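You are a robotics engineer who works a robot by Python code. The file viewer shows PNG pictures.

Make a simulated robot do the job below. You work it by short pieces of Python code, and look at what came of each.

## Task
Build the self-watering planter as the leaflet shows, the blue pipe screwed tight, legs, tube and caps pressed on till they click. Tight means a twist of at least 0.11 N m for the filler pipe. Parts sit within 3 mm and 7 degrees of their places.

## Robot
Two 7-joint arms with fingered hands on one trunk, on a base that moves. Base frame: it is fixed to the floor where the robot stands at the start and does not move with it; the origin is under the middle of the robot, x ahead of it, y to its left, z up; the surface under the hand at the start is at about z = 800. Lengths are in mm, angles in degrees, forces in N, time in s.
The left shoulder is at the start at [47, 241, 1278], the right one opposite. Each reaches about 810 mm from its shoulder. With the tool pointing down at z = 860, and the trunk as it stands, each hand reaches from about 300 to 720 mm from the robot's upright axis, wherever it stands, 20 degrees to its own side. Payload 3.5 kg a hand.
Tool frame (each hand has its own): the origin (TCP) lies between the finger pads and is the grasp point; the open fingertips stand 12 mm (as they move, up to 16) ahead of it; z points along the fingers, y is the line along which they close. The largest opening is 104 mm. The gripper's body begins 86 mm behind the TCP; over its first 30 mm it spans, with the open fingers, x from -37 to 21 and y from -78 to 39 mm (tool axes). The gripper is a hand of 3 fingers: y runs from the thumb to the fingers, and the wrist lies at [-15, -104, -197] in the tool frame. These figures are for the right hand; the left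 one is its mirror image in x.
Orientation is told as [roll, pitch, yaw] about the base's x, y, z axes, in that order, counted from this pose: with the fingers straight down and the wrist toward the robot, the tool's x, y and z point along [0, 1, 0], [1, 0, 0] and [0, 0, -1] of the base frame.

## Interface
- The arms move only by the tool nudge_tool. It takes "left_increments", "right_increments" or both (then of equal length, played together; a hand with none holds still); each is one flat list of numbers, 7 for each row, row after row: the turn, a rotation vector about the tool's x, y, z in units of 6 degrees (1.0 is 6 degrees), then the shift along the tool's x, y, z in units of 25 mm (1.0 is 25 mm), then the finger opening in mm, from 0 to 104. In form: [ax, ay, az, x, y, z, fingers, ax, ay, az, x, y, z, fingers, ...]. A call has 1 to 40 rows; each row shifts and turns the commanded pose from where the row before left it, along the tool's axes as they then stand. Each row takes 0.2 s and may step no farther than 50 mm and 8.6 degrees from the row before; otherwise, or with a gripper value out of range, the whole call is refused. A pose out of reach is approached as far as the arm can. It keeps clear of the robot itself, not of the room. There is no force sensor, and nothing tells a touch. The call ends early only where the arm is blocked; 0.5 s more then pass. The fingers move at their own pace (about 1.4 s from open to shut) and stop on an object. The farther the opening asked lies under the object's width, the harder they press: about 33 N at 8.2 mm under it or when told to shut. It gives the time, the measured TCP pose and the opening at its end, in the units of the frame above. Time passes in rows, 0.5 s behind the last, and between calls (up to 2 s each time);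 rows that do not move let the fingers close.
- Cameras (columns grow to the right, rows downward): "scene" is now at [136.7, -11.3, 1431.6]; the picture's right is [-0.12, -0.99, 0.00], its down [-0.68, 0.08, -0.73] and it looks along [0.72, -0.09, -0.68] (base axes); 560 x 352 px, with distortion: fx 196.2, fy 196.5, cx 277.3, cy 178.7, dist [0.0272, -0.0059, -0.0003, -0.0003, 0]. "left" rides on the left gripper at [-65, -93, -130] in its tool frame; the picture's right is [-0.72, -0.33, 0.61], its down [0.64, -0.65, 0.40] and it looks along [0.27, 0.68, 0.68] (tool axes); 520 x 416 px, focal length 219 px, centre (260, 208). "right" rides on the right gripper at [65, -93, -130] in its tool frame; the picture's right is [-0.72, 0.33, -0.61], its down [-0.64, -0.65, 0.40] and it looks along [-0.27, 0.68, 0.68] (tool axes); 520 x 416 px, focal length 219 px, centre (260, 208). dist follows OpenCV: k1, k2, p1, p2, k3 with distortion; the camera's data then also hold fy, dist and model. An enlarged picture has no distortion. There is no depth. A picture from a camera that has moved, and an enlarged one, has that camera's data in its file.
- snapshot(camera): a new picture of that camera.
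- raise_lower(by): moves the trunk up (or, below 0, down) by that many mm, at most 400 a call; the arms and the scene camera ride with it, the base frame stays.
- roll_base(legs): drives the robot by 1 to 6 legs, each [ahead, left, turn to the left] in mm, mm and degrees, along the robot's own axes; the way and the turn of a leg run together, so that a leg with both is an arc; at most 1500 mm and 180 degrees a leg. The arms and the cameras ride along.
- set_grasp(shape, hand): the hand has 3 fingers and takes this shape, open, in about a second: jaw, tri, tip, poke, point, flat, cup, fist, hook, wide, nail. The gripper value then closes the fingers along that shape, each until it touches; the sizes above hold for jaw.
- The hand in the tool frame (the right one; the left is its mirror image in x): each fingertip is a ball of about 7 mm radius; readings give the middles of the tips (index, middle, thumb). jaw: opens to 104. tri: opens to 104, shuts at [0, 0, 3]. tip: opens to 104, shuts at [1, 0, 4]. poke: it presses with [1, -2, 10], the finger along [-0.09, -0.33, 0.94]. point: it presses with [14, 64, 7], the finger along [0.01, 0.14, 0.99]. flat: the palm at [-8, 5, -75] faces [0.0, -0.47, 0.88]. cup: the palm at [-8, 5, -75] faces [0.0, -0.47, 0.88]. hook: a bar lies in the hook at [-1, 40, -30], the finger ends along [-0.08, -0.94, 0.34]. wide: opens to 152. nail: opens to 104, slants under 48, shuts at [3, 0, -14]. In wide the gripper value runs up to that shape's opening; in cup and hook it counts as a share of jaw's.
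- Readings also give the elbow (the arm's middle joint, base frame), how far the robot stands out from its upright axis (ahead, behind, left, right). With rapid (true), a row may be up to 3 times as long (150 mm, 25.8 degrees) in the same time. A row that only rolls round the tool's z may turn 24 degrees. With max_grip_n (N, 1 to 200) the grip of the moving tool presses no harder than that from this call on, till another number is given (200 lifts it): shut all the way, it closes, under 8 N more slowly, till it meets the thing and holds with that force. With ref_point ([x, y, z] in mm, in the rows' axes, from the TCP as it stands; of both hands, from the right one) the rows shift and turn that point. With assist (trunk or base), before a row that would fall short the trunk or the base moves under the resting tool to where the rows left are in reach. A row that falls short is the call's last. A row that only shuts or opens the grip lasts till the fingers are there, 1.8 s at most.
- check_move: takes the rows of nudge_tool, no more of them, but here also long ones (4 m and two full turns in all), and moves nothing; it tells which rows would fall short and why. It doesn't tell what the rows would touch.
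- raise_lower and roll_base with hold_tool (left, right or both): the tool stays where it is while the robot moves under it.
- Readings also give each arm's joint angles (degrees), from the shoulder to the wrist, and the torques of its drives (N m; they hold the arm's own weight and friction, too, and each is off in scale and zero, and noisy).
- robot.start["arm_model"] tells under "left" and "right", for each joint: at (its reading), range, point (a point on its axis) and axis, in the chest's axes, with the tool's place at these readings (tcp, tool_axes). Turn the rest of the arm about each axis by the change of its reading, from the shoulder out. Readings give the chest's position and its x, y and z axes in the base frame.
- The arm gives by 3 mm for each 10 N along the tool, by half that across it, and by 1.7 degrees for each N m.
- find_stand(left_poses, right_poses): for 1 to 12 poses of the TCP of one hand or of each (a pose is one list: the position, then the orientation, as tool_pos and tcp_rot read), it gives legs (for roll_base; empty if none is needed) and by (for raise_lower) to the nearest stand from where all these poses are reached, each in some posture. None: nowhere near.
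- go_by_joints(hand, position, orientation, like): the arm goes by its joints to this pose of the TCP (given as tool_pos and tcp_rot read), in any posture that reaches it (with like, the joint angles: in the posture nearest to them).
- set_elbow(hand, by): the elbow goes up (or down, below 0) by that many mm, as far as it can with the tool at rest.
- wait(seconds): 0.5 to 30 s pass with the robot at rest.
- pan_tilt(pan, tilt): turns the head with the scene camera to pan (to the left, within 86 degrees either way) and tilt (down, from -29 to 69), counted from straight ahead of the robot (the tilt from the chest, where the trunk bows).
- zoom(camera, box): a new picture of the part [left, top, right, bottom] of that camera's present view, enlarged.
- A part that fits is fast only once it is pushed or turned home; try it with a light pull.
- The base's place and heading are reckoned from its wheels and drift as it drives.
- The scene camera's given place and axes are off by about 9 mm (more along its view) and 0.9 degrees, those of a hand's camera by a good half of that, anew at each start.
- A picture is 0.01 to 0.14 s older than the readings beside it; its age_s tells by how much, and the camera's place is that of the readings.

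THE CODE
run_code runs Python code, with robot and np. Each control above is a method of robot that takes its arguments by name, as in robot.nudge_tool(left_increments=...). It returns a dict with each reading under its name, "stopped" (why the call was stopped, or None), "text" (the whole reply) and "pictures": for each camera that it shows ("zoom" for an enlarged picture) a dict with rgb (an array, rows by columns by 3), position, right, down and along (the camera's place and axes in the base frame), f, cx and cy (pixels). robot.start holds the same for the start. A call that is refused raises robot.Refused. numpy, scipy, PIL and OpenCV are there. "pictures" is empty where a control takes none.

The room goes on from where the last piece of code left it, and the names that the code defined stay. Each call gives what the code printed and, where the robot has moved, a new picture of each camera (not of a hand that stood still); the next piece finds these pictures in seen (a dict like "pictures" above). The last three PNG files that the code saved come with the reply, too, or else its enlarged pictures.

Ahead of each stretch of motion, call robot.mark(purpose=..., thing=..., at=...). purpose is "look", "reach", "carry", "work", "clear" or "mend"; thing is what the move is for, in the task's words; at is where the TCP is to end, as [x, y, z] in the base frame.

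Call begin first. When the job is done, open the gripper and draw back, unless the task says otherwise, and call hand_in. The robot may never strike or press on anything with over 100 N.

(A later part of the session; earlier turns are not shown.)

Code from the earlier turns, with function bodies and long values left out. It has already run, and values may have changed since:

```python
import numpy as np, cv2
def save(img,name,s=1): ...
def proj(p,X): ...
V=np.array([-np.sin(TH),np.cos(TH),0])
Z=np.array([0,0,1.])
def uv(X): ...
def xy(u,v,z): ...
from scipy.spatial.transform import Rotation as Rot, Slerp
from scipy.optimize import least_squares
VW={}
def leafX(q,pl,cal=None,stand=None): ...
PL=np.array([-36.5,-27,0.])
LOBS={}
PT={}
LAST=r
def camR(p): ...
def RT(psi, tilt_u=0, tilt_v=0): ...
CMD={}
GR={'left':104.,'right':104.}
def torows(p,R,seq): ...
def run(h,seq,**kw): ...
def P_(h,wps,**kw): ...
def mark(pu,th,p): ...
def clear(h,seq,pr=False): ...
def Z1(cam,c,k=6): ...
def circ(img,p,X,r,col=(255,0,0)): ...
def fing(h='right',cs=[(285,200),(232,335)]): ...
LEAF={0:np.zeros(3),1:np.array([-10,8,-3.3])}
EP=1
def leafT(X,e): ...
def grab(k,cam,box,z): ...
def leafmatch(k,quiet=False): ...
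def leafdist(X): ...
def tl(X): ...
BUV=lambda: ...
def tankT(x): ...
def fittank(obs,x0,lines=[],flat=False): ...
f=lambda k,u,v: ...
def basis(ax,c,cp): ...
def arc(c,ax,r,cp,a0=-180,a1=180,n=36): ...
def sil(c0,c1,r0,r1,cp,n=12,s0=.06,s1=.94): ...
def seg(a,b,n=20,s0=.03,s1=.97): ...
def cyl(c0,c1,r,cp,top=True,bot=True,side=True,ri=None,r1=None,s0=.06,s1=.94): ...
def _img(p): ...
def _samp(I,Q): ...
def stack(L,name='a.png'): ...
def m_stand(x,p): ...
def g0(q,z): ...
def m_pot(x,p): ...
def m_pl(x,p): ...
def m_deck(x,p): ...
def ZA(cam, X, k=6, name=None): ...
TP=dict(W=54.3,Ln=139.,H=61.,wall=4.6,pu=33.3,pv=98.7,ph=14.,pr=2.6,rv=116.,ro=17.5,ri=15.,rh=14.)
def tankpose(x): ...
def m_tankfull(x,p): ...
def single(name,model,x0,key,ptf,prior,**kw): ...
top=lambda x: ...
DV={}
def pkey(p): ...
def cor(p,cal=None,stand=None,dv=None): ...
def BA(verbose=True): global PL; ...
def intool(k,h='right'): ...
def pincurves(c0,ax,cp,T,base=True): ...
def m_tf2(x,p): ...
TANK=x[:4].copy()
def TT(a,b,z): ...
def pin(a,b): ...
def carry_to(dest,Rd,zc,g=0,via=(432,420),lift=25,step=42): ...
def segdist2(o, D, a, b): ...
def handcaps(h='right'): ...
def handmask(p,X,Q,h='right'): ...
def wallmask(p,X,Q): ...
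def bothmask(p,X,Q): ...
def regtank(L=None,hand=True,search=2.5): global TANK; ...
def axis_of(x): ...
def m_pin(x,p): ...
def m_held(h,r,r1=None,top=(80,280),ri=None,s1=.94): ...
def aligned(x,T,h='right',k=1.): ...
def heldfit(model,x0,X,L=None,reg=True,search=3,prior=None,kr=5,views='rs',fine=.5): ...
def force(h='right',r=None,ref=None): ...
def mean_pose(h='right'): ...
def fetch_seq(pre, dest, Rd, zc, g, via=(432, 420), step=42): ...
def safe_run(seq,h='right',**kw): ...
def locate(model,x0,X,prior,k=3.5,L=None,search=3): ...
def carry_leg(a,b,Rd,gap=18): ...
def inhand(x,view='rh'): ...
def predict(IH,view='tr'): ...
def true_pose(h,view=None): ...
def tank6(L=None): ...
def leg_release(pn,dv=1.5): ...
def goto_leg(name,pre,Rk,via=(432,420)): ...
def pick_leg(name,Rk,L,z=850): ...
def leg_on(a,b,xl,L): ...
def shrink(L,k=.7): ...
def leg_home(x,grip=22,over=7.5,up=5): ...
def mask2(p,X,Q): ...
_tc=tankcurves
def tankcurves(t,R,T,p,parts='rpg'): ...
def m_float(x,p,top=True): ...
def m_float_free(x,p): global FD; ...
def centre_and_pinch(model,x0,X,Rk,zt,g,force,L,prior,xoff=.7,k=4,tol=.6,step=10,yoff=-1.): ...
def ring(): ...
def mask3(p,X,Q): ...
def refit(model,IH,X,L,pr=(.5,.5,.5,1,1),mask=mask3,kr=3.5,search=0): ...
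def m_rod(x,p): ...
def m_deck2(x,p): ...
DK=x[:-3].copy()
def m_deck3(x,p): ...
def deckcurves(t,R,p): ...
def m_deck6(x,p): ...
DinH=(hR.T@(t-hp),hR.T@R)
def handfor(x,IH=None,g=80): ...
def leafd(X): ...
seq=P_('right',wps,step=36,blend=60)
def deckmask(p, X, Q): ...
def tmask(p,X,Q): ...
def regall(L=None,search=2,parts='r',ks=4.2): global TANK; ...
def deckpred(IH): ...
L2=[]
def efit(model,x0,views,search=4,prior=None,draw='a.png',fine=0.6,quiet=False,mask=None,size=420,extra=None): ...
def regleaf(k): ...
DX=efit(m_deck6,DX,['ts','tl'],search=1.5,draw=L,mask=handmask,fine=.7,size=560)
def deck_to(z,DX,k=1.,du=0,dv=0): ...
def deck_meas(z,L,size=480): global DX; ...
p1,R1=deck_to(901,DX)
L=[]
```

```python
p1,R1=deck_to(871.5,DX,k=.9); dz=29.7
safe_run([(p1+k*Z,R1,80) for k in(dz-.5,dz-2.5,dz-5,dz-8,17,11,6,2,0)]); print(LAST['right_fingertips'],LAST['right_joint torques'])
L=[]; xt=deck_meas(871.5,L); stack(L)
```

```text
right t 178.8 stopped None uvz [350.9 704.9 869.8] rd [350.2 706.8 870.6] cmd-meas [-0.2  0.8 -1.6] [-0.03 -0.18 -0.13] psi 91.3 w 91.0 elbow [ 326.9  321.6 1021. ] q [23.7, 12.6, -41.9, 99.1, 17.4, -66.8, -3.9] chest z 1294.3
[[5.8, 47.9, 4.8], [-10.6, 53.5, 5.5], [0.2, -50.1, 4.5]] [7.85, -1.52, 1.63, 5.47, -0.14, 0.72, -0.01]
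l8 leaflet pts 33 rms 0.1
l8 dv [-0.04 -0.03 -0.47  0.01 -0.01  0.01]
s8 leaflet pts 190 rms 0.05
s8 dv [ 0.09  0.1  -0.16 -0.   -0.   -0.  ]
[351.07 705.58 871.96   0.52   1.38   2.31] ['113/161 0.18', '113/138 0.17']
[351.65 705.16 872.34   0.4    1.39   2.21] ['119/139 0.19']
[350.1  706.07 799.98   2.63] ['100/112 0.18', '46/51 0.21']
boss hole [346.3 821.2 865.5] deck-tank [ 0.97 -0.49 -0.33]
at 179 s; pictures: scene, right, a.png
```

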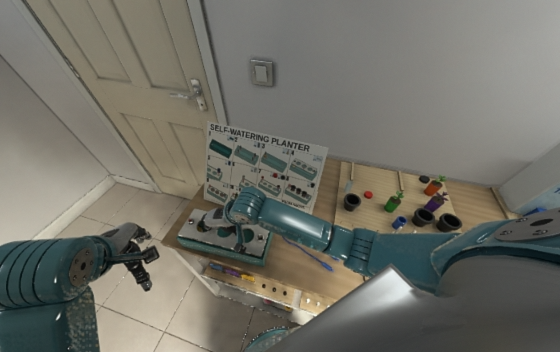

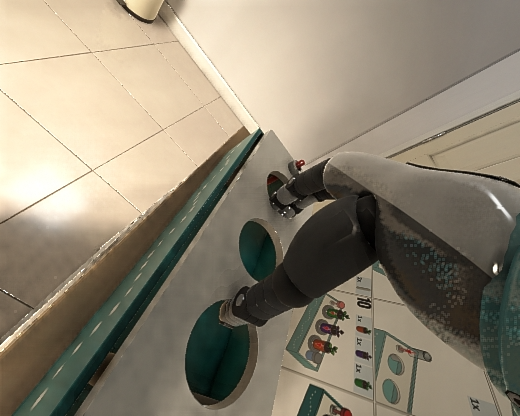

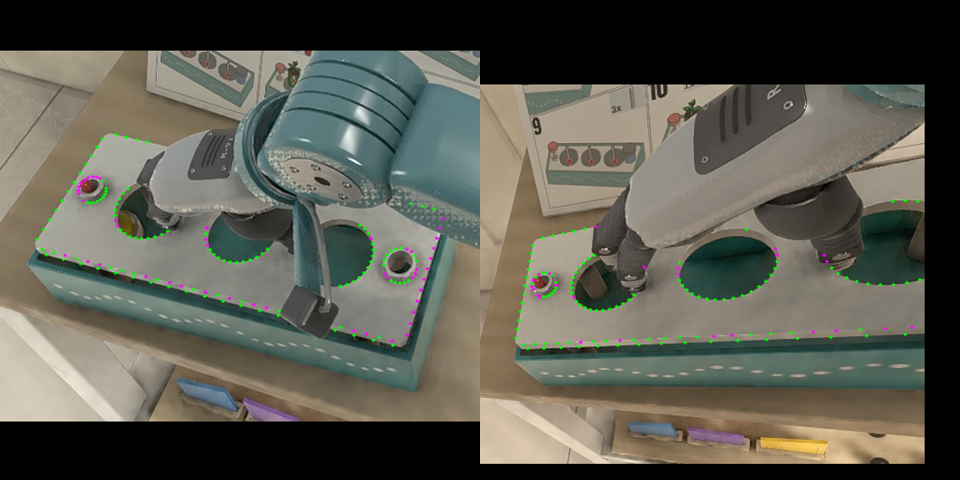

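```python
TANK[:2]=xt[:2]; TANK[3]=xt[3]
p1,R1=deck_to(871.9,DX,k=.8)
safe_run([(p1+k*Z,R1,80) for k in(0,-1.5,-3,-4.5,-6,-8,-10)]); print(LAST['right_fingertips'],LAST['right_joint torques'])
DUNDER=False; L=[]; xt=deck_meas(862,L); stack(L)
```

```text
right t 180.5 stopped None uvz [347.4 706.8 858.8] rd [350.2 705.7 859.7] cmd-meas [ 2.5 -0.6 -0.7] [-0.3  -0.24  0.07] psi 91.4 w 91.0 elbow [ 322.7  320.1 1018.5] q [23.1, 12.2, -42.7, 97.6, 15.6, -65.2, -3.9] chest z 1294.3
[[5.8, 47.9, 4.8], [-10.6, 53.5, 5.5], [0.2, -50.1, 4.5]] [7.75, -2.05, 1.47, 5.37, -0.13, 0.76, -0.03]
l8 leaflet pts 45 rms 0.12
l8 dv [-0.08 -0.02 -0.46  0.01 -0.01  0.01]
s8 leaflet pts 197 rms 0.05
s8 dv [ 0.08  0.1  -0.15 -0.   -0.   -0.  ]
[350.24 705.9  860.65   0.3    0.26   2.38] ['111/135 0.14', '93/107 0.13']
[348.03 707.01 861.43   0.25   0.36   2.29] ['111/126 0.13']
[350.01 705.63 799.9    2.69] ['107/135 0.19', '60/62 0.19']
boss hole [345.4 821.5 853.7] deck-tank [ 0.23  0.27 -0.3 ]
at 181 s; pictures: scene, right, a.png
```

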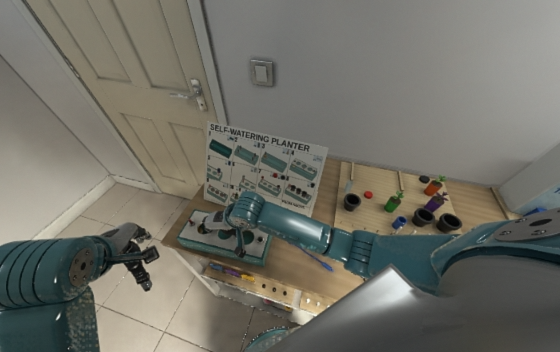

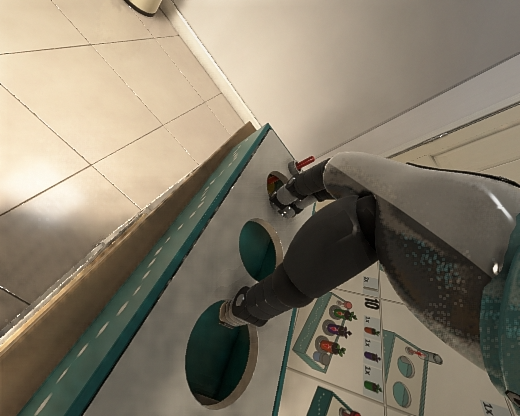

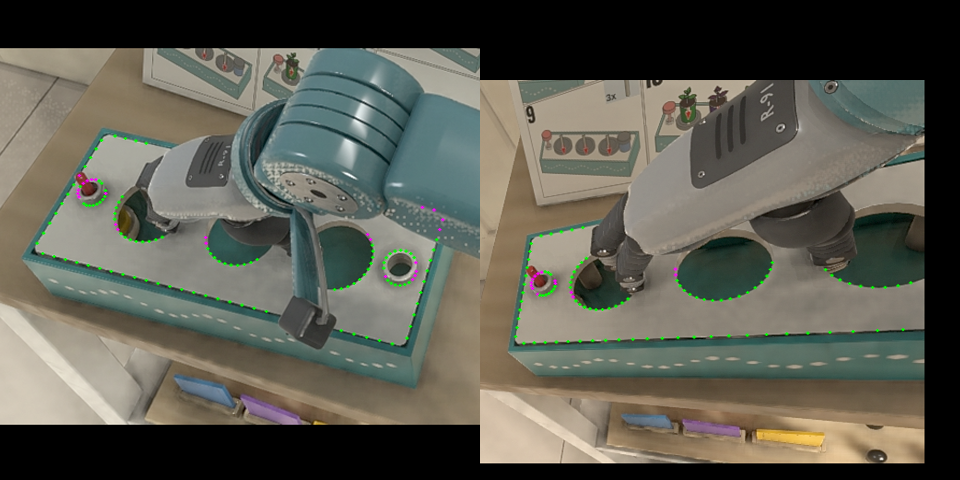

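```python
p,R=CMD['right']; pn=p-5.8*Z; mark('carry','deck',pn)
r=run('right',[(p-2.5*Z,R,80),(p-4.5*Z,R,80),(pn,R,80),(pn,R,104)]); print(r['right_joint torques'])
Rk=RT(95); X=PT['pipe']; dest=X.copy(); dest[2]=893; mark('reach','blue pipe',X)
seq=fetch_seq([(pn+22*Z,R,104)],dest,Rk,915,50,via=(445,400)); clear('right',seq); safe_run(seq)
L=[]
def m_asm(x,p):
    t,R=tankpose(x[:4]); o=_tc(t,R,TP,p,'rb' if p['cam']=='scene' else 'r'); return o+deckcurves(*tankT(x[4:]),p)[4:]
grab('s8','scene',[200,120,330,225],5); regleaf('s8'); grab('l8','left',[285,0,520,130],3); regleaf('l8')
ZA('scene',TT(0,0,50),4.6,'ts'); ZA('left',TT(0,20,55),2.1,'tl')
x=efit(m_asm,np.r_[TANK,TANK[:2],856,0,0,TANK[3]],['ts','tl'],search=2,draw=L,size=560,prior=[9,9,.1]+[9]*7); TANK[[0,1,3]]=x[[0,1,3]]; DX=x[4:]; stack([L[0][90:470]])
```

```text
right t 186.2 stopped None uvz [348.4 707.1 853.9] rd [348.3 705.7 853.5] cmd-meas [ 1.5 -0.9 -1.6] [-0.26 -0.27  0.13] psi 91.3 w 94.1 elbow [ 322.1  323.5 1016.9] q [23.0, 12.1, -42.9, 96.6, 15.4, -64.1, -4.0] chest z 1294.3
[7.66, -1.62, 1.33, 5.13, -0.08, 0.49, 0.0]
min leaflet dist finger,thumb,knuckle,cam,wrist [ 64  82  95 220 196]
right t 190.9 stopped None uvz [562.1 160.8 892.9] rd [562.7 160.7 893. ] cmd-meas [0.7 0.2 0.1] [-0.1  -0.03 -0.15] psi 95.2 w 49.1 elbow [ 325.2   16.1 1175.9] q [-44.2, 56.9, 39.4, 80.4, 109.2, -71.4, -92.3] chest z 1295.5
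s8 leaflet pts 246 rms 0.05
s8 dv [ 0.13  0.09  0.02  0.   -0.01 -0.  ]
l8 leaflet pts 67 rms 0.16
l8 dv [-0.06 -0.13 -0.31  0.   -0.    0.01]
[350.05 705.76 799.93   2.69 349.87 706.68 856.25  -0.03  -0.09   2.35] ['331/365 0.16', '229/246 0.20']
at 191 s; pictures: scene, right, a.png
```

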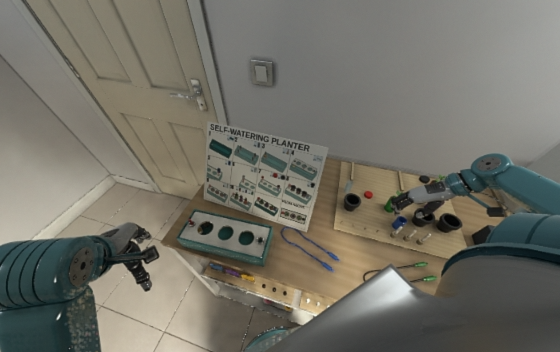

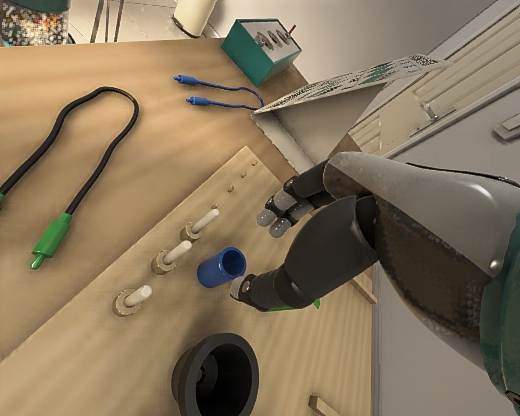

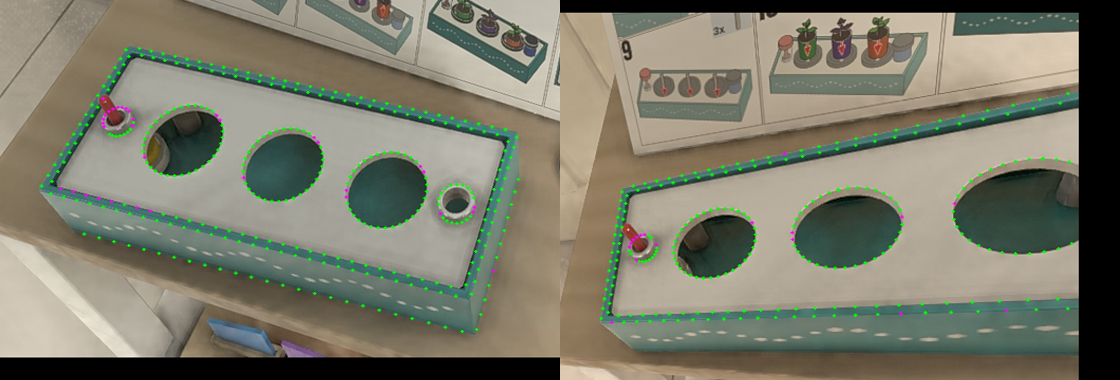

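```python
def DD(a,b,c=0): t,R=tankT(DX); return t+R@[a,b,c]
B2=DD(0,DK[11],0); print('spigot',uv(B2))
L=[]; x,tp=locate(m_stand,[*uv(PT['pipe'])[:2],808.2,852.8,14.7,11.5],PT['pipe']-20*Z,[99,99,.3,.5,.3,.3],L=L,k=4)
for a0,a1 in [(180,-30),(165,-15),(150,0),(150,-30)]:
    seq=P_('right',[(xy(450,400,920),RT(120),30),(B2+40*Z,RT(a0),30)],step=60,ang=12); n=len(seq)
    seq+=[(B2+38*Z,RT(a),30) for a in np.linspace(a0,a1,12)[1:]]
    print(a0,a1,n,robot.check_move(right_increments=torows(*CMD['right'],seq))['text'].split('\n')[0])
stack(L)
```

```text
spigot [354.6 590.8 856.3]
[563.14 161.35 808.24 852.71  14.77  11.65] ['90/90 0.10']
180 -30 12 every row is in reach
165 -15 11 every row is in reach
150 0 11 every row is in reach
150 -30 11 right hand would fall short: row 22 (row 22: the arm would meet the robot's body; short by 1.0 mm and 15.0 degrees; another posture of the arm reaches the last pose; with assist the robot looks for a place from which the rows are in reach)
at 191 s; pictures: scene, a.png
```

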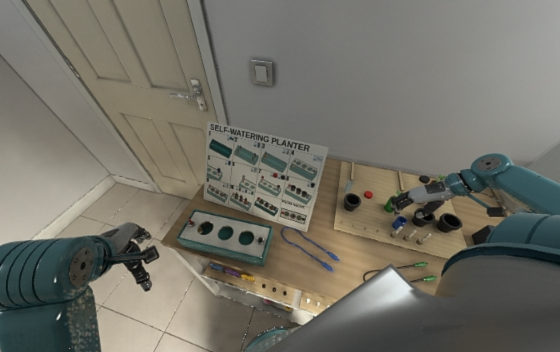

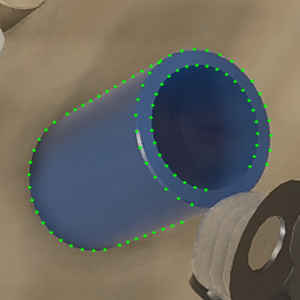

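```python
def grip_at(x,tp,Rk,zt,g0,g1,force,inh=(-2,-.5),step=10):
    G=xy(x[0],x[1],zt)-Rk@[inh[0],inh[1],0]+(CMD['right'][0]-tp)*[1,1,0]*.6
    run('right',P_('right',[(G,Rk,g0)],step=step)+[(G,Rk,g1)],max_grip_n=force); print(LAST['right_fingertips'])
def carry_to(dest,Rd,zc,g=0,via=(440,410),lift=25,step=42,Rv=None,up=22):
    p,R=CMD['right']; a=p.copy(); a[2]=zc; d=dest.copy(); d[2]=max(zc,dest[2]); Rv=Rot.from_matrix([R,Rd]).mean().as_matrix() if Rv is None else Rv
    w=[(p+up*Z,R,g)]+([(a,R,g)] if zc>p[2]+up+3 else [])+[(xy(via[0],via[1],zc),Rv,g)]+([(d,Rd,g)] if d[2]>dest[2]+1 else [])+[(dest,Rd,g)]
    bl=([0,max(zc-p[2]-up,0)*.5] if zc>p[2]+up+3 else [3])+[70,18]
    return P_('right',w,blend=bl,step=step,start=.25)
mark('reach','blue pipe',xy(x[0],x[1],848)); grip_at(x,tp,Rk,848,46,18,22); assert 22<LAST['right_width']<34
Rs=RT(165); dest=B2+(7.2+16+40)*Z-Rs@[-2,-.5,0]
seq=carry_to(dest,Rs,925,g=18,Rv=RT(115),via=(450,400)); clear('right',seq); mark('carry','blue pipe',B2+40*Z); safe_run(seq); print(LAST['right_fingertips'])
def regasm(L=None,hand=True,left=True,extra=lambda p,X,Q:True,kr=1.6,Xr=None):
    # scene and left cameras sit on the leaflet; tank+deck fitted; right camera registered on them
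    global DX
    grab('s8','scene',[200,120,330,190],4); regleaf('s8'); ZA('scene',TT(0,0,50),4.6,'ts'); vs=['ts']
    if left: grab('l8','left',[285,0,520,110],2.2); regleaf('l8'); ZA('left',TT(0,20,55),2.1,'tl'); vs.append('tl')
    mk=lambda p,X,Q: handmask(p,X,Q)&extra(p,X,Q)
    def m(x,p): return m_asm(np.r_[x[0],x[1],800,x[2],x[3],x[4],856.25,0,0,x[5]],p)
    x0=np.r_[TANK[[0,1,3]],DX[[0,1,5]]]; x=efit(m,x0,vs,search=2,draw=L,mask=mk,quiet=True); TANK[[0,1,3]]=x[:3]; DX=np.r_[x[3],x[4],856.25,0,0,x[5]]; print('tank/deck',x.round(2),'moved',(x-x0).round(2))
    if hand:
        ZA('right',TT(0,0,56) if Xr is None else Xr,kr,'tr'); DV.pop(pkey(VW['tr']),None)
        y=efit(lambda d,p:[c+xy(*d) for c in m(x,p)],[0,0,0],['tr'],search=2.5,prior=[1.5,1.5,1.5],draw=L,mask=mk,quiet=True,fine=.7)
        DV[pkey(VW['tr'])]=np.r_[camR(VW['tr']).T@xy(*(-y)),0,0,0]; print('hand cam offset',(-y).round(2))
_lm=leafmatch
def regleaf(k):
    import io,contextlib
    DV.pop(pkey(VW[k]),None); LOBS.pop(k,None)
    with contextlib.redirect_stdout(io.StringIO()): leafmatch(k)
    if k not in LOBS: print(k,'no leaflet'); return
    a,b=LOBS.pop(k); X=leafT(leafX(a,PL),LEAF[EP]); key=pkey(VW[k])
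    def res(d):
        p=cor(VW[k],dv={key:d}); return np.r_[((proj(p,X)-b)*(((X-p['position'])@p['along'])/p['f'])[:,None]).ravel()/.1*np.sqrt(6/len(a)),d/[.8,.8,.8,.04,.04,.04]]
    DV[key]=least_squares(res,np.zeros(6)).x
    if np.abs(DV[key][:3]).max()>1.6: print('large leaflet correction',k,DV[key].round(2))
L=[]; regasm(Xr=B2+30*V); MP=m_held(44.5,14.77,ri=11.65); B2=DD(0,DK[11],0)
ZA('right',B2+45*Z,4,'rh'); ZA('scene',B2+45*Z,6,'sh'); ZA('left',B2+45*Z,5,'lh')
xp_=efit(MP,[*uv(true_pose('right','tr')[0]+Rs@[-2,-.5,40]),0,0],['rh','sh','lh'],search=4,draw=L,mask=handmask,fine=.6); print('spigot',uv(B2),'tcp',uv(true_pose('right','tr')[0])); stack(L)
```

```text
right t 193.8 stopped None uvz [560.3 161.  850.1] rd [561.8 162.6 849.5] cmd-meas [ 0.9  0.9 -2.1] [-0.04 -0.06 -0.18] psi 95.2 w 22.0 elbow [ 330.2   29.4 1155.7] q [-36.3, 55.5, 29.9, 73.9, 108.0, -69.1, -97.2] chest z 1295.5
[[5.3, 17.9, 3.4], [-10.7, 19.2, 4.0], [-0.4, -17.7, 1.9]]
Traceback (most recent call last):
  File "code92", line 10, in <module>
    mark('reach','blue pipe',xy(x[0],x[1],848)); grip_at(x,tp,Rk,848,46,18,22); assert 22<LAST['right_width']<34
                                                                                       ^^^^^^^^^^^^^^^^^^^^^^^^^
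AssertionError
at 194 s; pictures: scene, right
```

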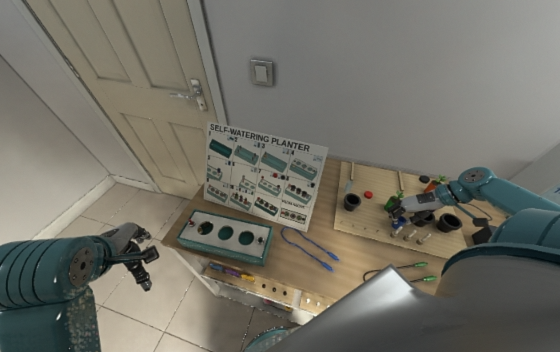

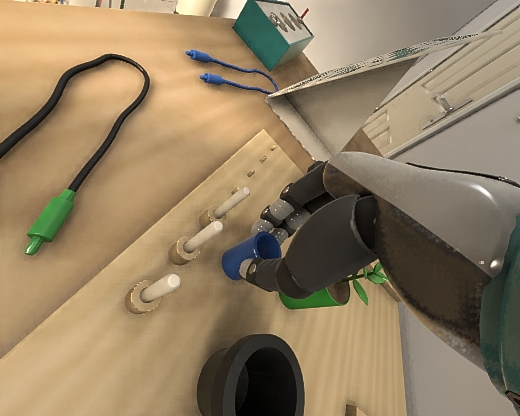

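```python
Rs=RT(165); dest=B2+(7.2+16+41)*Z-Rs@[-2,.5,0]; GR['right']=12.
seq=carry_to(dest,Rs,925,g=12,Rv=RT(115),via=(450,400)); clear('right',seq); mark('carry','blue pipe',B2+40*Z); safe_run(seq); print(LAST['right_fingertips'])
def regleaf(k):
    import io,contextlib
    DV.pop(pkey(VW[k]),None); LOBS.pop(k,None)
    with contextlib.redirect_stdout(io.StringIO()): leafmatch(k)
    if k not in LOBS: print(k,'no leaflet'); return
    a,b=LOBS.pop(k); X=leafT(leafX(a,PL),LEAF[EP]); key=pkey(VW[k])
    def res(d):
        p=cor(VW[k],dv={key:d}); return np.r_[((proj(p,X)-b)*(((X-p['position'])@p['along'])/p['f'])[:,None]).ravel()/.1*np.sqrt(6/len(a)),d/[.8,.8,.8,.04,.04,.04]]
    DV[key]=least_squares(res,np.zeros(6)).x
    if np.abs(DV[key][:3]).max()>1.6: print('large leaflet correction',k,DV[key].round(2))
def regasm(L=None,hand=True,left=True,extra=lambda p,X,Q:True,kr=1.6,Xr=None,search=2):
    global DX
    grab('s8','scene',[200,120,330,190],4); regleaf('s8'); ZA('scene',TT(0,0,50),4.6,'ts'); vs=['ts']
    if left: grab('l8','left',[285,0,520,110],2.2); regleaf('l8'); ZA('left',TT(0,20,55),2.1,'tl'); vs.append('tl')
    mk=lambda p,X,Q: handmask(p,X,Q)&extra(p,X,Q)
    def m(x,p): return m_asm(np.r_[x[0],x[1],800,x[2],x[3],x[4],856.25,0,0,x[5]],p)
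    x0=np.r_[TANK[[0,1,3]],DX[[0,1,5]]]; x=efit(m,x0,vs,search=search,draw=L,mask=mk,quiet=True); TANK[[0,1,3]]=x[:3]; DX=np.r_[x[3],x[4],856.25,0,0,x[5]]; print('tank/deck',x.round(2),'moved',(x-x0).round(2))
    if hand:
        ZA('right',TT(0,0,56) if Xr is None else Xr,kr,'tr'); DV.pop(pkey(VW['tr']),None)
        y=efit(lambda d,p:[c+xy(*d) for c in m(x,p)],[0,0,0],['tr'],search=2.5,prior=[1.5,1.5,1.5],draw=L,mask=mk,quiet=True,fine=.7)
        DV[pkey(VW['tr'])]=np.r_[camR(VW['tr']).T@xy(*(-y)),0,0,0]; print('hand cam offset',(-y).round(2))
L=[]; regasm(Xr=B2+30*V); MP=m_held(44.5,14.77,ri=11.65); B2=DD(0,DK[11],0)
ZA('right',B2+45*Z,4,'rh'); ZA('scene',B2+45*Z,6,'sh'); ZA('left',B2+45*Z,5,'lh')
xp_=efit(MP,[*uv(true_pose('right','tr')[0]+Rs@[-2,.5,41]),0,0],['rh','sh','lh'],search=4,draw=L,mask=handmask,fine=.6,size=360); print('spigot',uv(B2),'tcp',uv(true_pose('right','tr')[0])); stack(L)
```

```text
min leaflet dist finger,thumb,knuckle,cam,wrist [ 82  79 106 144 124]
right t 197.6 stopped None uvz [353.2 587.8 924.7] rd [354.5 589.5 924. ] cmd-meas [ 1.4  0.9 -4.2] [-0.27  0.11 -0.09] psi 165.1 w 21.4 elbow [ 421.5  301.7 1082.4] q [39.3, 29.5, -44.2, 95.9, 81.0, -92.3, -73.5] chest z 1294.7
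[[5.3, 17.9, 3.4], [-11.6, 18.2, 2.6], [-0.9, -17.7, 2.0]]
tank/deck [350.06 705.8    2.7  349.91 706.68   2.37] moved [ 0.01  0.04  0.01  0.04 -0.01  0.02]
hand cam offset [ 1.51  0.4  -0.16]
[355.01 593.13 883.72  -1.39   0.63] ['51/51 0.13', '20/33 0.21', '0/0 9.00']
spigot [354.7 590.8 856.2] tcp [354.7 588.2 924.5]
at 198 s; pictures: scene, right, a.png
```

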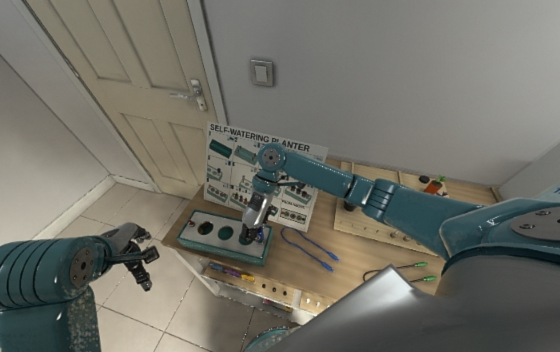

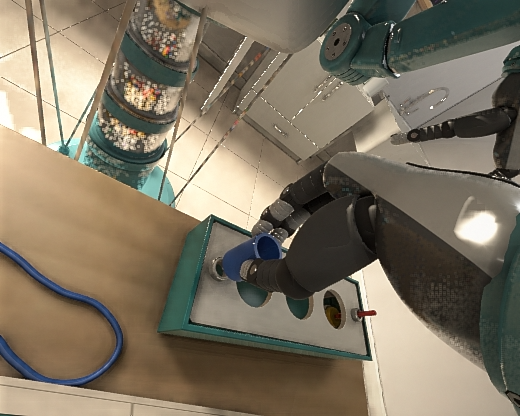

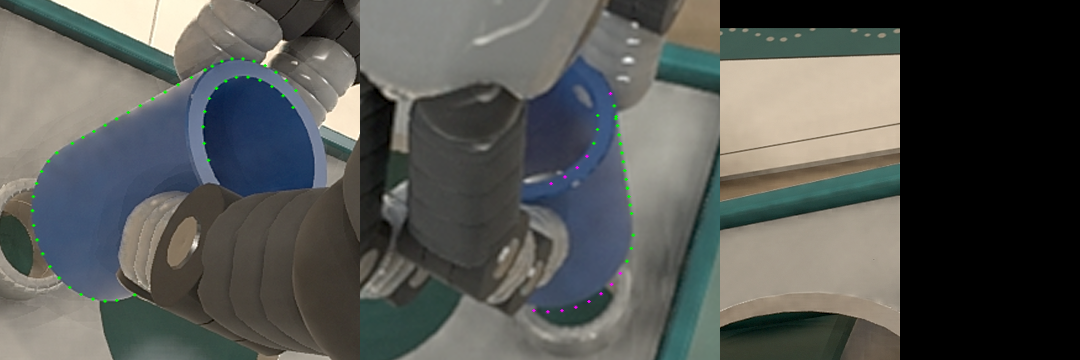

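```python
L=[]; xp_=efit(MP,xp_,['rh','sh'],search=0,draw=None,mask=handmask,fine=1.3); xp_=efit(MP,xp_,['rh','sh'],search=0,draw=L,mask=handmask,fine=.6,size=330)
def refit2(model,IH,X,L,pr=(.6,.6,.6,1,1),mask=handmask,kr=4,search=0,fine=.7,size=330,Xr=None,left=False,extra=lambda p,X,Q:True):
    regasm(Xr=Xr,extra=extra); x0=predict(IH); vs=[ZA('right',X,kr,'rh'),ZA('scene',X,6,'sh')]+([ZA('left',X,5,'lh')] if left else [])
    x=efit(model,x0,vs,search=search,prior=list(pr),mask=mask,draw=L,fine=fine,size=size); print(' pred',x0.round(2),'tcp',uv(true_pose('right','tr')[0])); return x
IH=inhand(xp_); T=DD(0,DK[11],7.2); p1,R1=aligned(xp_,T); mark('carry','blue pipe',p1)
safe_run(P_('right',[(p1+3.5*Z,R1,12)],step=6,ang=2))
xp_=refit2(MP,IH,T+25*Z,L,Xr=B2+30*V); T=DD(0,DK[11],7.2); print('off',uv(T-xy(*xp_[:3]))); shrink(L,1)
```

```text
[354.98 593.12 883.72  -1.34   0.65] ['49/51 0.15', '20/33 0.21']
[355.01 593.13 883.72  -1.38   0.63] ['51/51 0.13', '20/33 0.20']
right t 199.2 stopped None uvz [353.5 584.5 904.3] rd [355.6 585.1 904.1] cmd-meas [ 1.7  1.5 -0.6] [-0.15 -0.16 -0.06] psi 165.1 w 21.4 elbow [ 417.9  293.8 1077.7] q [37.4, 29.6, -44.1, 93.1, 81.4, -90.5, -77.4] chest z 1294.7
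tank/deck [350.06 705.83   2.69 349.99 706.58   2.42] moved [-0.01  0.03 -0.01  0.08 -0.1   0.05]
hand cam offset [1.64 1.02 0.32]
[354.83 590.55 864.78   0.33  -0.26] ['49/49 0.12', '26/27 0.19']
 pred [354.26 590.85 863.89   0.27   0.12] tcp [355.1 585.5 904.6]
off [ 0.1  0.1 -1.3]
at 199 s; pictures: scene, right, a.png
```

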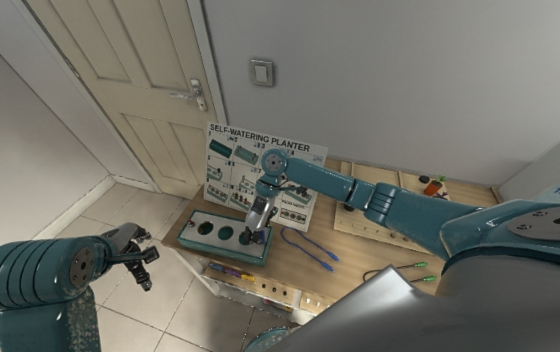

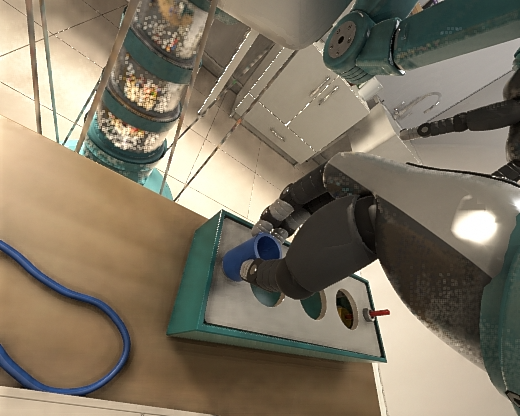

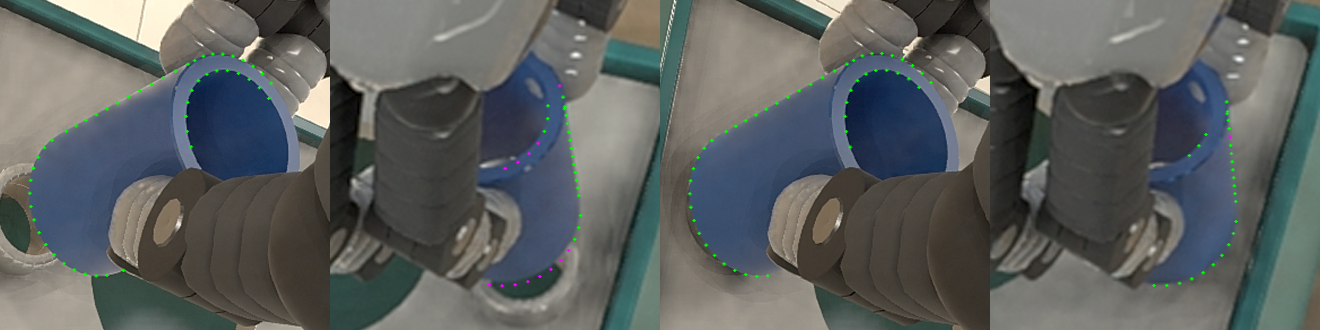

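```python
L=[]; IH=inhand(xp_); p,R=CMD['right']; mark('work','blue pipe',p-8*Z); print(LAST['right_joint torques'])
r=run('right',[(p+k*Z,R,12) for k in(-1,-2,-3.5,-5,-6.5)]); print(r['right_fingertips'],r['right_joint torques'])
xp_=refit2(MP,IH,T+22*Z,L,Xr=B2+30*V,search=1.5); print('off',uv(DD(0,DK[11],0)-xy(*xp_[:3])),'in hand',inhand(xp_)[0].round(2)); shrink(L,1)
```

```text
[9.66, 1.89, 2.87, 3.8, 0.46, -0.06, 0.01]
right t 200.4 stopped None uvz [354.2 586.7 902.4] rd [355.2 586.5 902.5] cmd-meas [ 1.  -0.7 -5.2] [-0.2  -0.05 -0.06] psi 165.1 w 21.9 elbow [ 418.4  294.8 1076.7] q [37.3, 29.4, -44.3, 92.6, 81.1, -90.2, -77.9] chest z 1295.5
[[5.0, 16.2, 2.9], [-11.6, 18.2, 2.6], [0.1, -17.7, 1.6]] [6.52, 1.91, 1.32, 1.93, -0.42, 0.29, -0.17]
tank/deck [350.05 705.84   2.69 350.28 706.     2.56] moved [-0.    0.01  0.01  0.3  -0.58  0.14]
hand cam offset [ 0.94 -0.9  -0.59]
[355.25 590.12 863.12   0.16   0.06] ['53/53 0.15', '31/34 0.21']
 pred [354.94 590.85 862.     0.21  -0.31] tcp [355.1 585.8 901.9]
off [ 0.2  0.  -6.9] in hand [-3.9  -0.07 38.77]
at 200 s; pictures: scene, a.png
```

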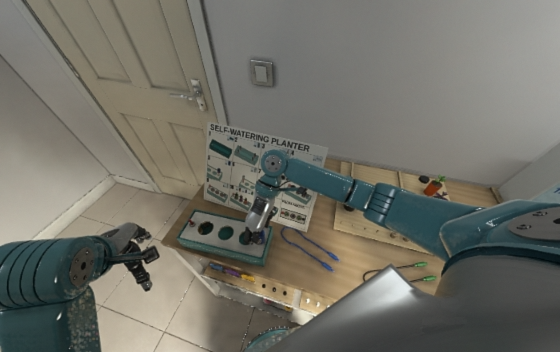

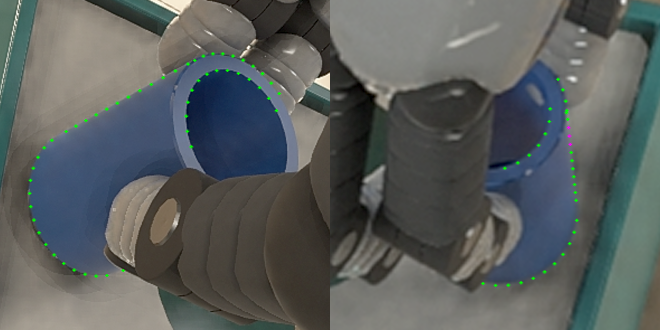

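```python
def turn_seq(ang,dz,g,c_tool,step=8):
    p,R=CMD['right']; c=p+R@np.array(c_tool); n=int(np.ceil(abs(ang)/step))+1; w=np.ones(n); w[0]=w[-1]=.5; s=np.cumsum(w)/w.sum(); out=[]
    for t in s:
        Rr=Rot.from_euler('z',ang*t,degrees=True).as_matrix(); out.append((c+Rr@(p-c)+dz*t*Z,Rr@R,g))
    return out
IH=inhand(xp_); CT=[-3.9,0,0]; L=[]; mark('work','blue pipe',CMD['right'][0]-3*Z)
r=safe_run(turn_seq(-80,0.3,12,CT)); print(r['right_fingertips'],r['right_joint torques'])
xp_=refit2(MP,IH,T+22*Z,L,Xr=B2+30*V,search=1.5); print('off',uv(DD(0,DK[11],0)-xy(*xp_[:3])),'in hand',inhand(xp_)[0].round(2)); shrink(L,1)
```

```text
right t 203.0 stopped None uvz [351.2 590.5 903.1] rd [351.  591.5 901.2] cmd-meas [ 1.1 -0.4 -5.6] [-0.07 -0.12 -0.21] psi 85.2 w 21.9 elbow [ 327.   212.2 1020.8] q [8.1, 27.7, -30.0, 123.8, 26.7, -72.0, 1.7] chest z 1295.0
[[5.0, 16.2, 2.9], [-11.6, 18.2, 2.6], [0.1, -17.7, 1.6]] [3.91, 2.86, 1.32, 3.43, -0.38, 0.17, -0.07]
tank/deck [350.07 705.74   2.67 350.74 706.18   2.36] moved [ 0.02 -0.1  -0.02  0.45  0.17 -0.2 ]
hand cam offset [ 0.19 -0.84 -1.44]
[355.57 590.32 862.44   0.15  -0.03] ['53/53 0.10', '48/48 0.18']
 pred [355.43 590.33 862.92   0.39  -0.13] tcp [351.4 589.7 901.7]
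off [-0.1 -0.  -6.2] in hand [-4.04 -0.08 39.26]
at 203 s; pictures: scene, right, a.png
```

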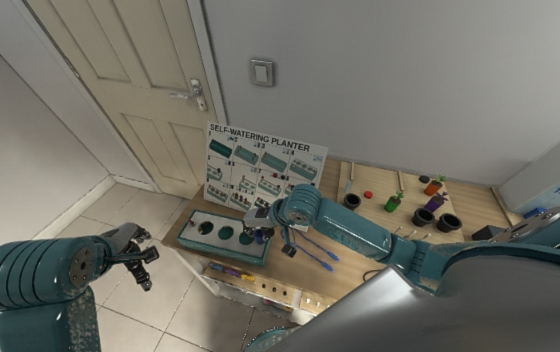

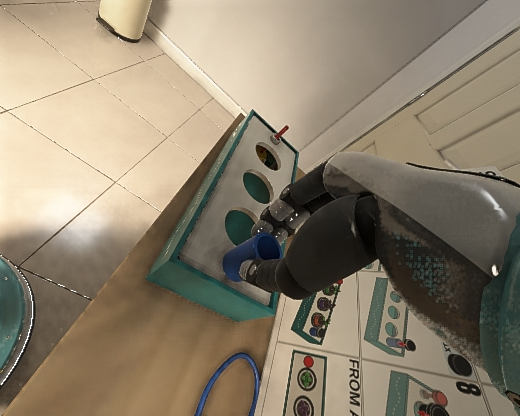

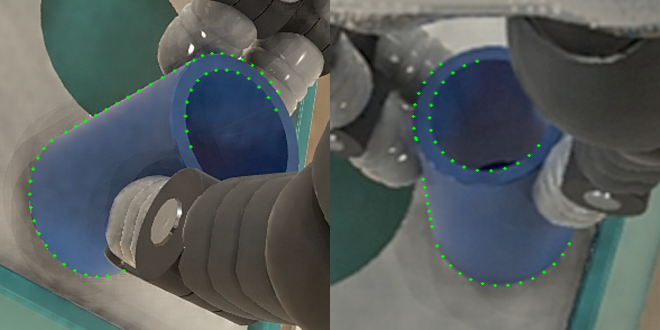

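```python
IH=inhand(xp_); L=[]
r=safe_run(turn_seq(-88,0,12,CT)); print(r['right_fingertips'],r['right_joint torques'])
xp_=refit2(MP,IH,T+22*Z,L,Xr=B2+30*V,search=1.5); print('off',uv(DD(0,DK[11],0)-xy(*xp_[:3])),'in hand',inhand(xp_)[0].round(2)); shrink(L,1)
```

```text
right t 205.8 stopped None uvz [354.2 592.6 901.6] rd [355.1 593.  900.5] cmd-meas [ 2.2  1.  -4.1] [-0.38  0.07 -0.15] psi -2.9 w 22.1 elbow [220.  321.2 997.1] q [8.3, -2.4, -38.8, 111.9, -40.1, -108.9, 70.6] chest z 1294.9
[[5.0, 16.2, 2.9], [-10.3, 18.0, 3.4], [0.9, -17.3, 2.0]] [2.58, -3.33, -1.17, 3.5, -0.09, -0.4, -0.09]
tank/deck [349.97 705.77   2.66 350.51 706.03   2.27] moved [-0.1   0.03 -0.01 -0.23 -0.14 -0.1 ]
hand cam offset [ 0.54  1.28 -1.23]
[355.49 589.94 860.92   0.16  -0.15] ['56/56 0.11', '0/0 9.00']
 pred [355.5  589.9  861.13  -0.04  -0.41] tcp [354.7 593.9 900.4]
off [-0.4  0.2 -4.7] in hand [-4.   -0.1  39.47]
at 206 s; pictures: scene, right, a.png
```

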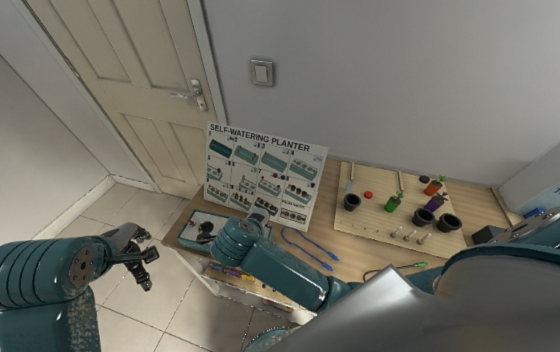

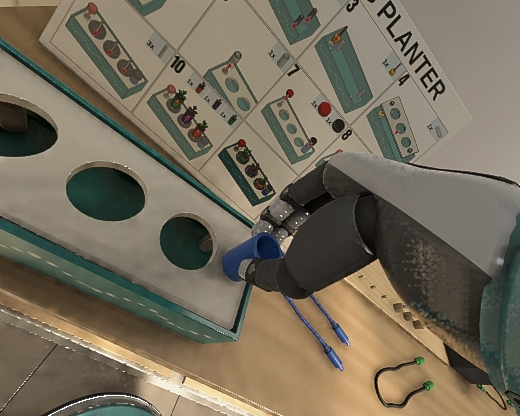

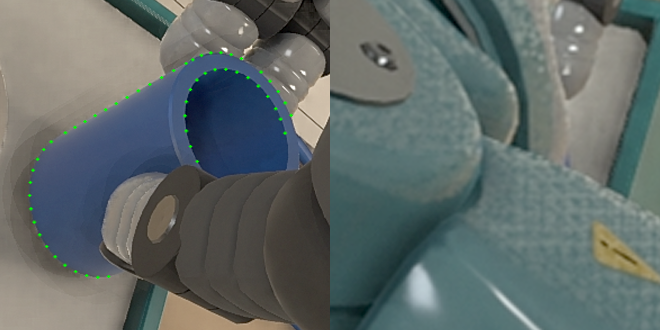

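```python
def rewind(ang,zt_rel,g_open=42):
    # zt_rel: commanded rise that takes the pressure off
    p,R=CMD['right']; s=[(p+zt_rel*Z,R,12),(p+zt_rel*Z,R,g_open)]
    old=CMD['right']; CMD['right']=(p+zt_rel*Z,R); t=turn_seq(ang,0,g_open,CT); CMD['right']=old
    return s+t
mark('work','blue pipe',CMD['right'][0])
seq=rewind(168,2.0); r=safe_run(seq)
L=[]; regasm(Xr=B2+30*V); ZA('right',T+22*Z,4,'rh'); ZA('scene',T+22*Z,6,'sh'); xp_=efit(MP,xp_,['rh','sh'],search=1.5,draw=L,mask=handmask,size=330)
print('gap',(xp_[2]-856.25).round(2),'in hand',inhand(xp_)[0].round(2)); shrink(L,1)
```

```text
right t 211.9 stopped None uvz [353.8 585.5 901.1] rd [354.6 587.  901. ] cmd-meas [ 1.3  0.5 -1.6] [-0.18 -0.13 -0.27] psi 165.3 w 43.0 elbow [ 447.4  293.2 1108.2] q [45.4, 34.9, -57.8, 92.5, 89.6, -80.7, -77.2] chest z 1294.5
tank/deck [350.07 705.89   2.69 350.48 705.99   2.27] moved [ 0.1   0.11  0.03 -0.02 -0.05 -0.  ]
hand cam offset [ 0.55  0.82 -0.49]
[354.91 590.19 861.78  -0.28   0.17] ['51/51 0.11', '29/29 0.14']
gap 5.53 in hand [-3.6  -0.66 38.88]
at 212 s; pictures: scene, right, a.png
```

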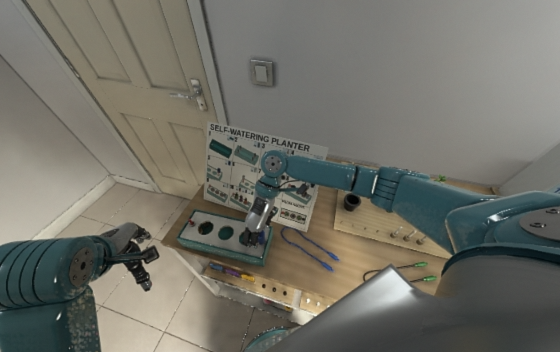

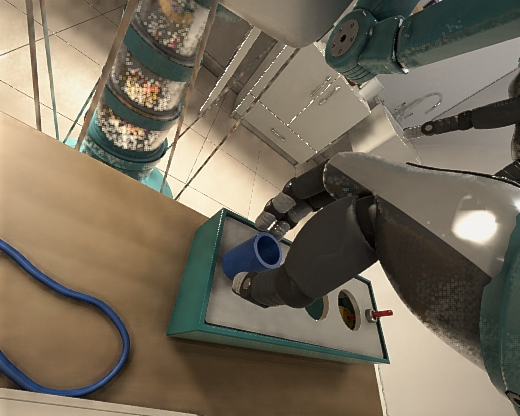

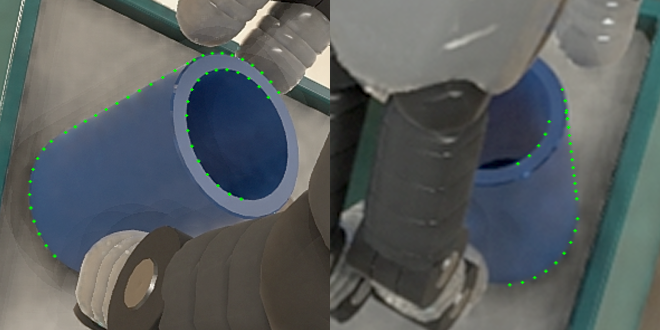

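```python
def pipe_meas(L=None,both=True):
    global xp_
    regasm(Xr=B2+30*V); ZA('right',T+22*Z,4,'rh'); ZA('scene',T+22*Z,6,'sh'); c=uv(DD(0,DK[11],0))
    xp_=efit(MP,[c[0],c[1],xp_[2],0,0],['rh','sh'],search=1.2,draw=L,mask=handmask,size=260,prior=[.15,.15,3,.3,.3],quiet=True)
    print('   gap',(xp_[2]-856.25).round(2),'in hand',inhand(xp_)[0].round(2),LAST['right_joint torques'],LAST['right_fingertips'])
def stroke(angs,force,dz0=-2.5,L=None):
    p,R=CMD['right']; yaw0=TANK[3]
    for i,a in enumerate(angs):
        pre=[]
        if i==0: pre=[(p,R,12),(p+dz0*Z,R,12)]; CMD['right']=(p+dz0*Z,R)
        t=turn_seq(a,a/360*3,12,CT); 
        if i==0: CMD['right']=(p,R)
        safe_run(pre+t,max_grip_n=force); pipe_meas(L); assert abs(TANK[3]-yaw0)<1.0
L=[]; stroke([-84,-84],12,L=L); shrink(L,1)
```

```text
right t 215.9 stopped None uvz [351.3 590.4 899.9] rd [352.  591.1 899.3] cmd-meas [ 1.  -0.1 -3.6] [-0.36  0.08  0.03] psi 81.0 w 20.1 elbow [ 380.3  201.1 1053.2] q [16.7, 37.6, -44.1, 124.4, 23.4, -66.4, 20.5] chest z 1294.5
tank/deck [350.08 705.79   2.68 350.76 705.42   2.38] moved [ 0.01 -0.1  -0.01  0.27 -0.56  0.12]
hand cam offset [ 0.27  0.08 -1.48]
   gap 4.48 in hand [-3.98 -1.51 37.7 ] [3.34, 3.0, 1.04, 3.35, 0.02, 0.11, 0.03] [[7.1, 15.3, 3.7], [-10.9, 17.1, 3.9], [-0.6, -20.0, 2.4]]
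right t 218.6 stopped None uvz [354.8 594.  898. ] rd [355.4 593.3 899.3] cmd-meas [ 1.6 -0.4 -2.4] [-0.27 -0.02  0.1 ] psi -3.1 w 20.1 elbow [ 230.6  325.2 1001.5] q [10.2, -0.1, -41.0, 111.2, -37.1, -110.5, 73.7] chest z 1295.2
tank/deck [349.93 705.76   2.61 350.15 705.48   2.22] moved [-0.15 -0.03 -0.07 -0.61  0.06 -0.17]
hand cam offset [-0.15  0.3  -0.41]
   gap 3.8 in hand [-4.8  -0.77 37.53] [2.53, -3.6, -1.14, 3.42, 0.24, -0.39, -0.01] [[7.0, 13.6, 3.5], [-11.0, 16.8, 4.8], [1.5, -20.4, 2.5]]
at 219 s; pictures: scene, right, a.png
```

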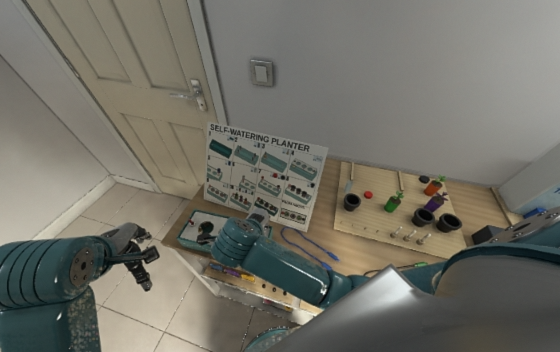

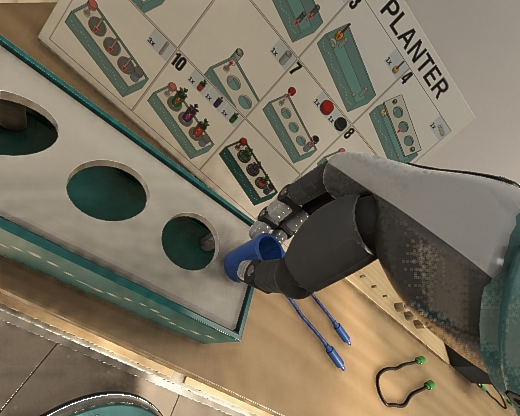

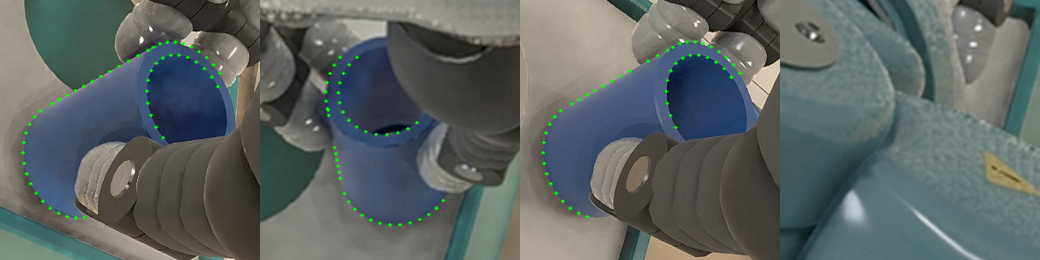

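```python
safe_run(rewind(168,1.5)); L=[]; pipe_meas(L); stroke([-84,-84],12,L=L); shrink(L,.9)
```

```text
right t 224.6 stopped None uvz [352.  586.7 898.3] rd [351.9 586.6 897.4] cmd-meas [ 3.2 -0.7 -1.2] [-0.35 -0.24 -0.13] psi 165.1 w 42.5 elbow [ 447.8  291.3 1109.9] q [46.0, 35.2, -59.4, 92.4, 90.3, -79.3, -77.3] chest z 1295.4
tank/deck [350.06 705.87   2.69 350.2  705.49   2.26] moved [0.13 0.1  0.08 0.06 0.01 0.04]
hand cam offset [ 0.   -0.25 -0.32]
   gap 3.87 in hand [-3.52 -3.01 37.85] [9.81, 1.65, 3.43, 2.95, 0.5, -0.03, -0.03] [[5.9, 28.2, 3.9], [-11.1, 28.3, 4.4], [0.0, -28.7, 2.9]]
right t 228.4 stopped None uvz [348.6 591.6 897.2] rd [351.1 592.7 896.9] cmd-meas [ 3.7 -1.3 -3.3] [-0.57 -0.11 -0.17] psi 81.2 w 20.7 elbow [ 387.9  202.7 1058.7] q [18.2, 38.9, -46.7, 123.9, 23.5, -64.7, 22.4] chest z 1295.0
tank/deck [350.04 705.77   2.67 350.29 706.49   2.19] moved [-0.02 -0.09 -0.02  0.09  1.   -0.07]
hand cam offset [ 1.28 -0.26 -1.02]
   gap 3.09 in hand [-4.93 -1.3  36.8 ] [3.79, 3.33, 1.9, 3.38, -0.14, -0.12, 0.01] [[7.7, 13.7, 3.8], [-10.6, 17.0, 4.0], [-0.7, -20.0, 3.0]]
right t 231.3 stopped None uvz [354.3 594.7 896.2] rd [355.3 594.5 896.7] cmd-meas [ 2.1 -1.  -3. ] [-0.06  0.23 -0.33] psi -2.7 w 21.9 elbow [241.9 320.6 998.3] q [11.4, 1.1, -42.7, 110.5, -35.7, -111.2, 75.4] chest z 1295.0
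tank/deck [349.92 705.74   2.62 350.23 705.88   2.19] moved [-0.12 -0.04 -0.04 -0.06 -0.61 -0.  ]
hand cam offset [ 0.18  1.16 -1.2 ]
   gap 2.43 in hand [-5.76 -0.58 36.3 ] [3.43, -4.42, -1.74, 3.83, 0.27, -0.4, -0.05] [[6.0, 15.3, 3.7], [-13.1, 18.2, 3.7], [0.8, -18.6, 2.0]]
at 231 s; pictures: scene, a.png
```

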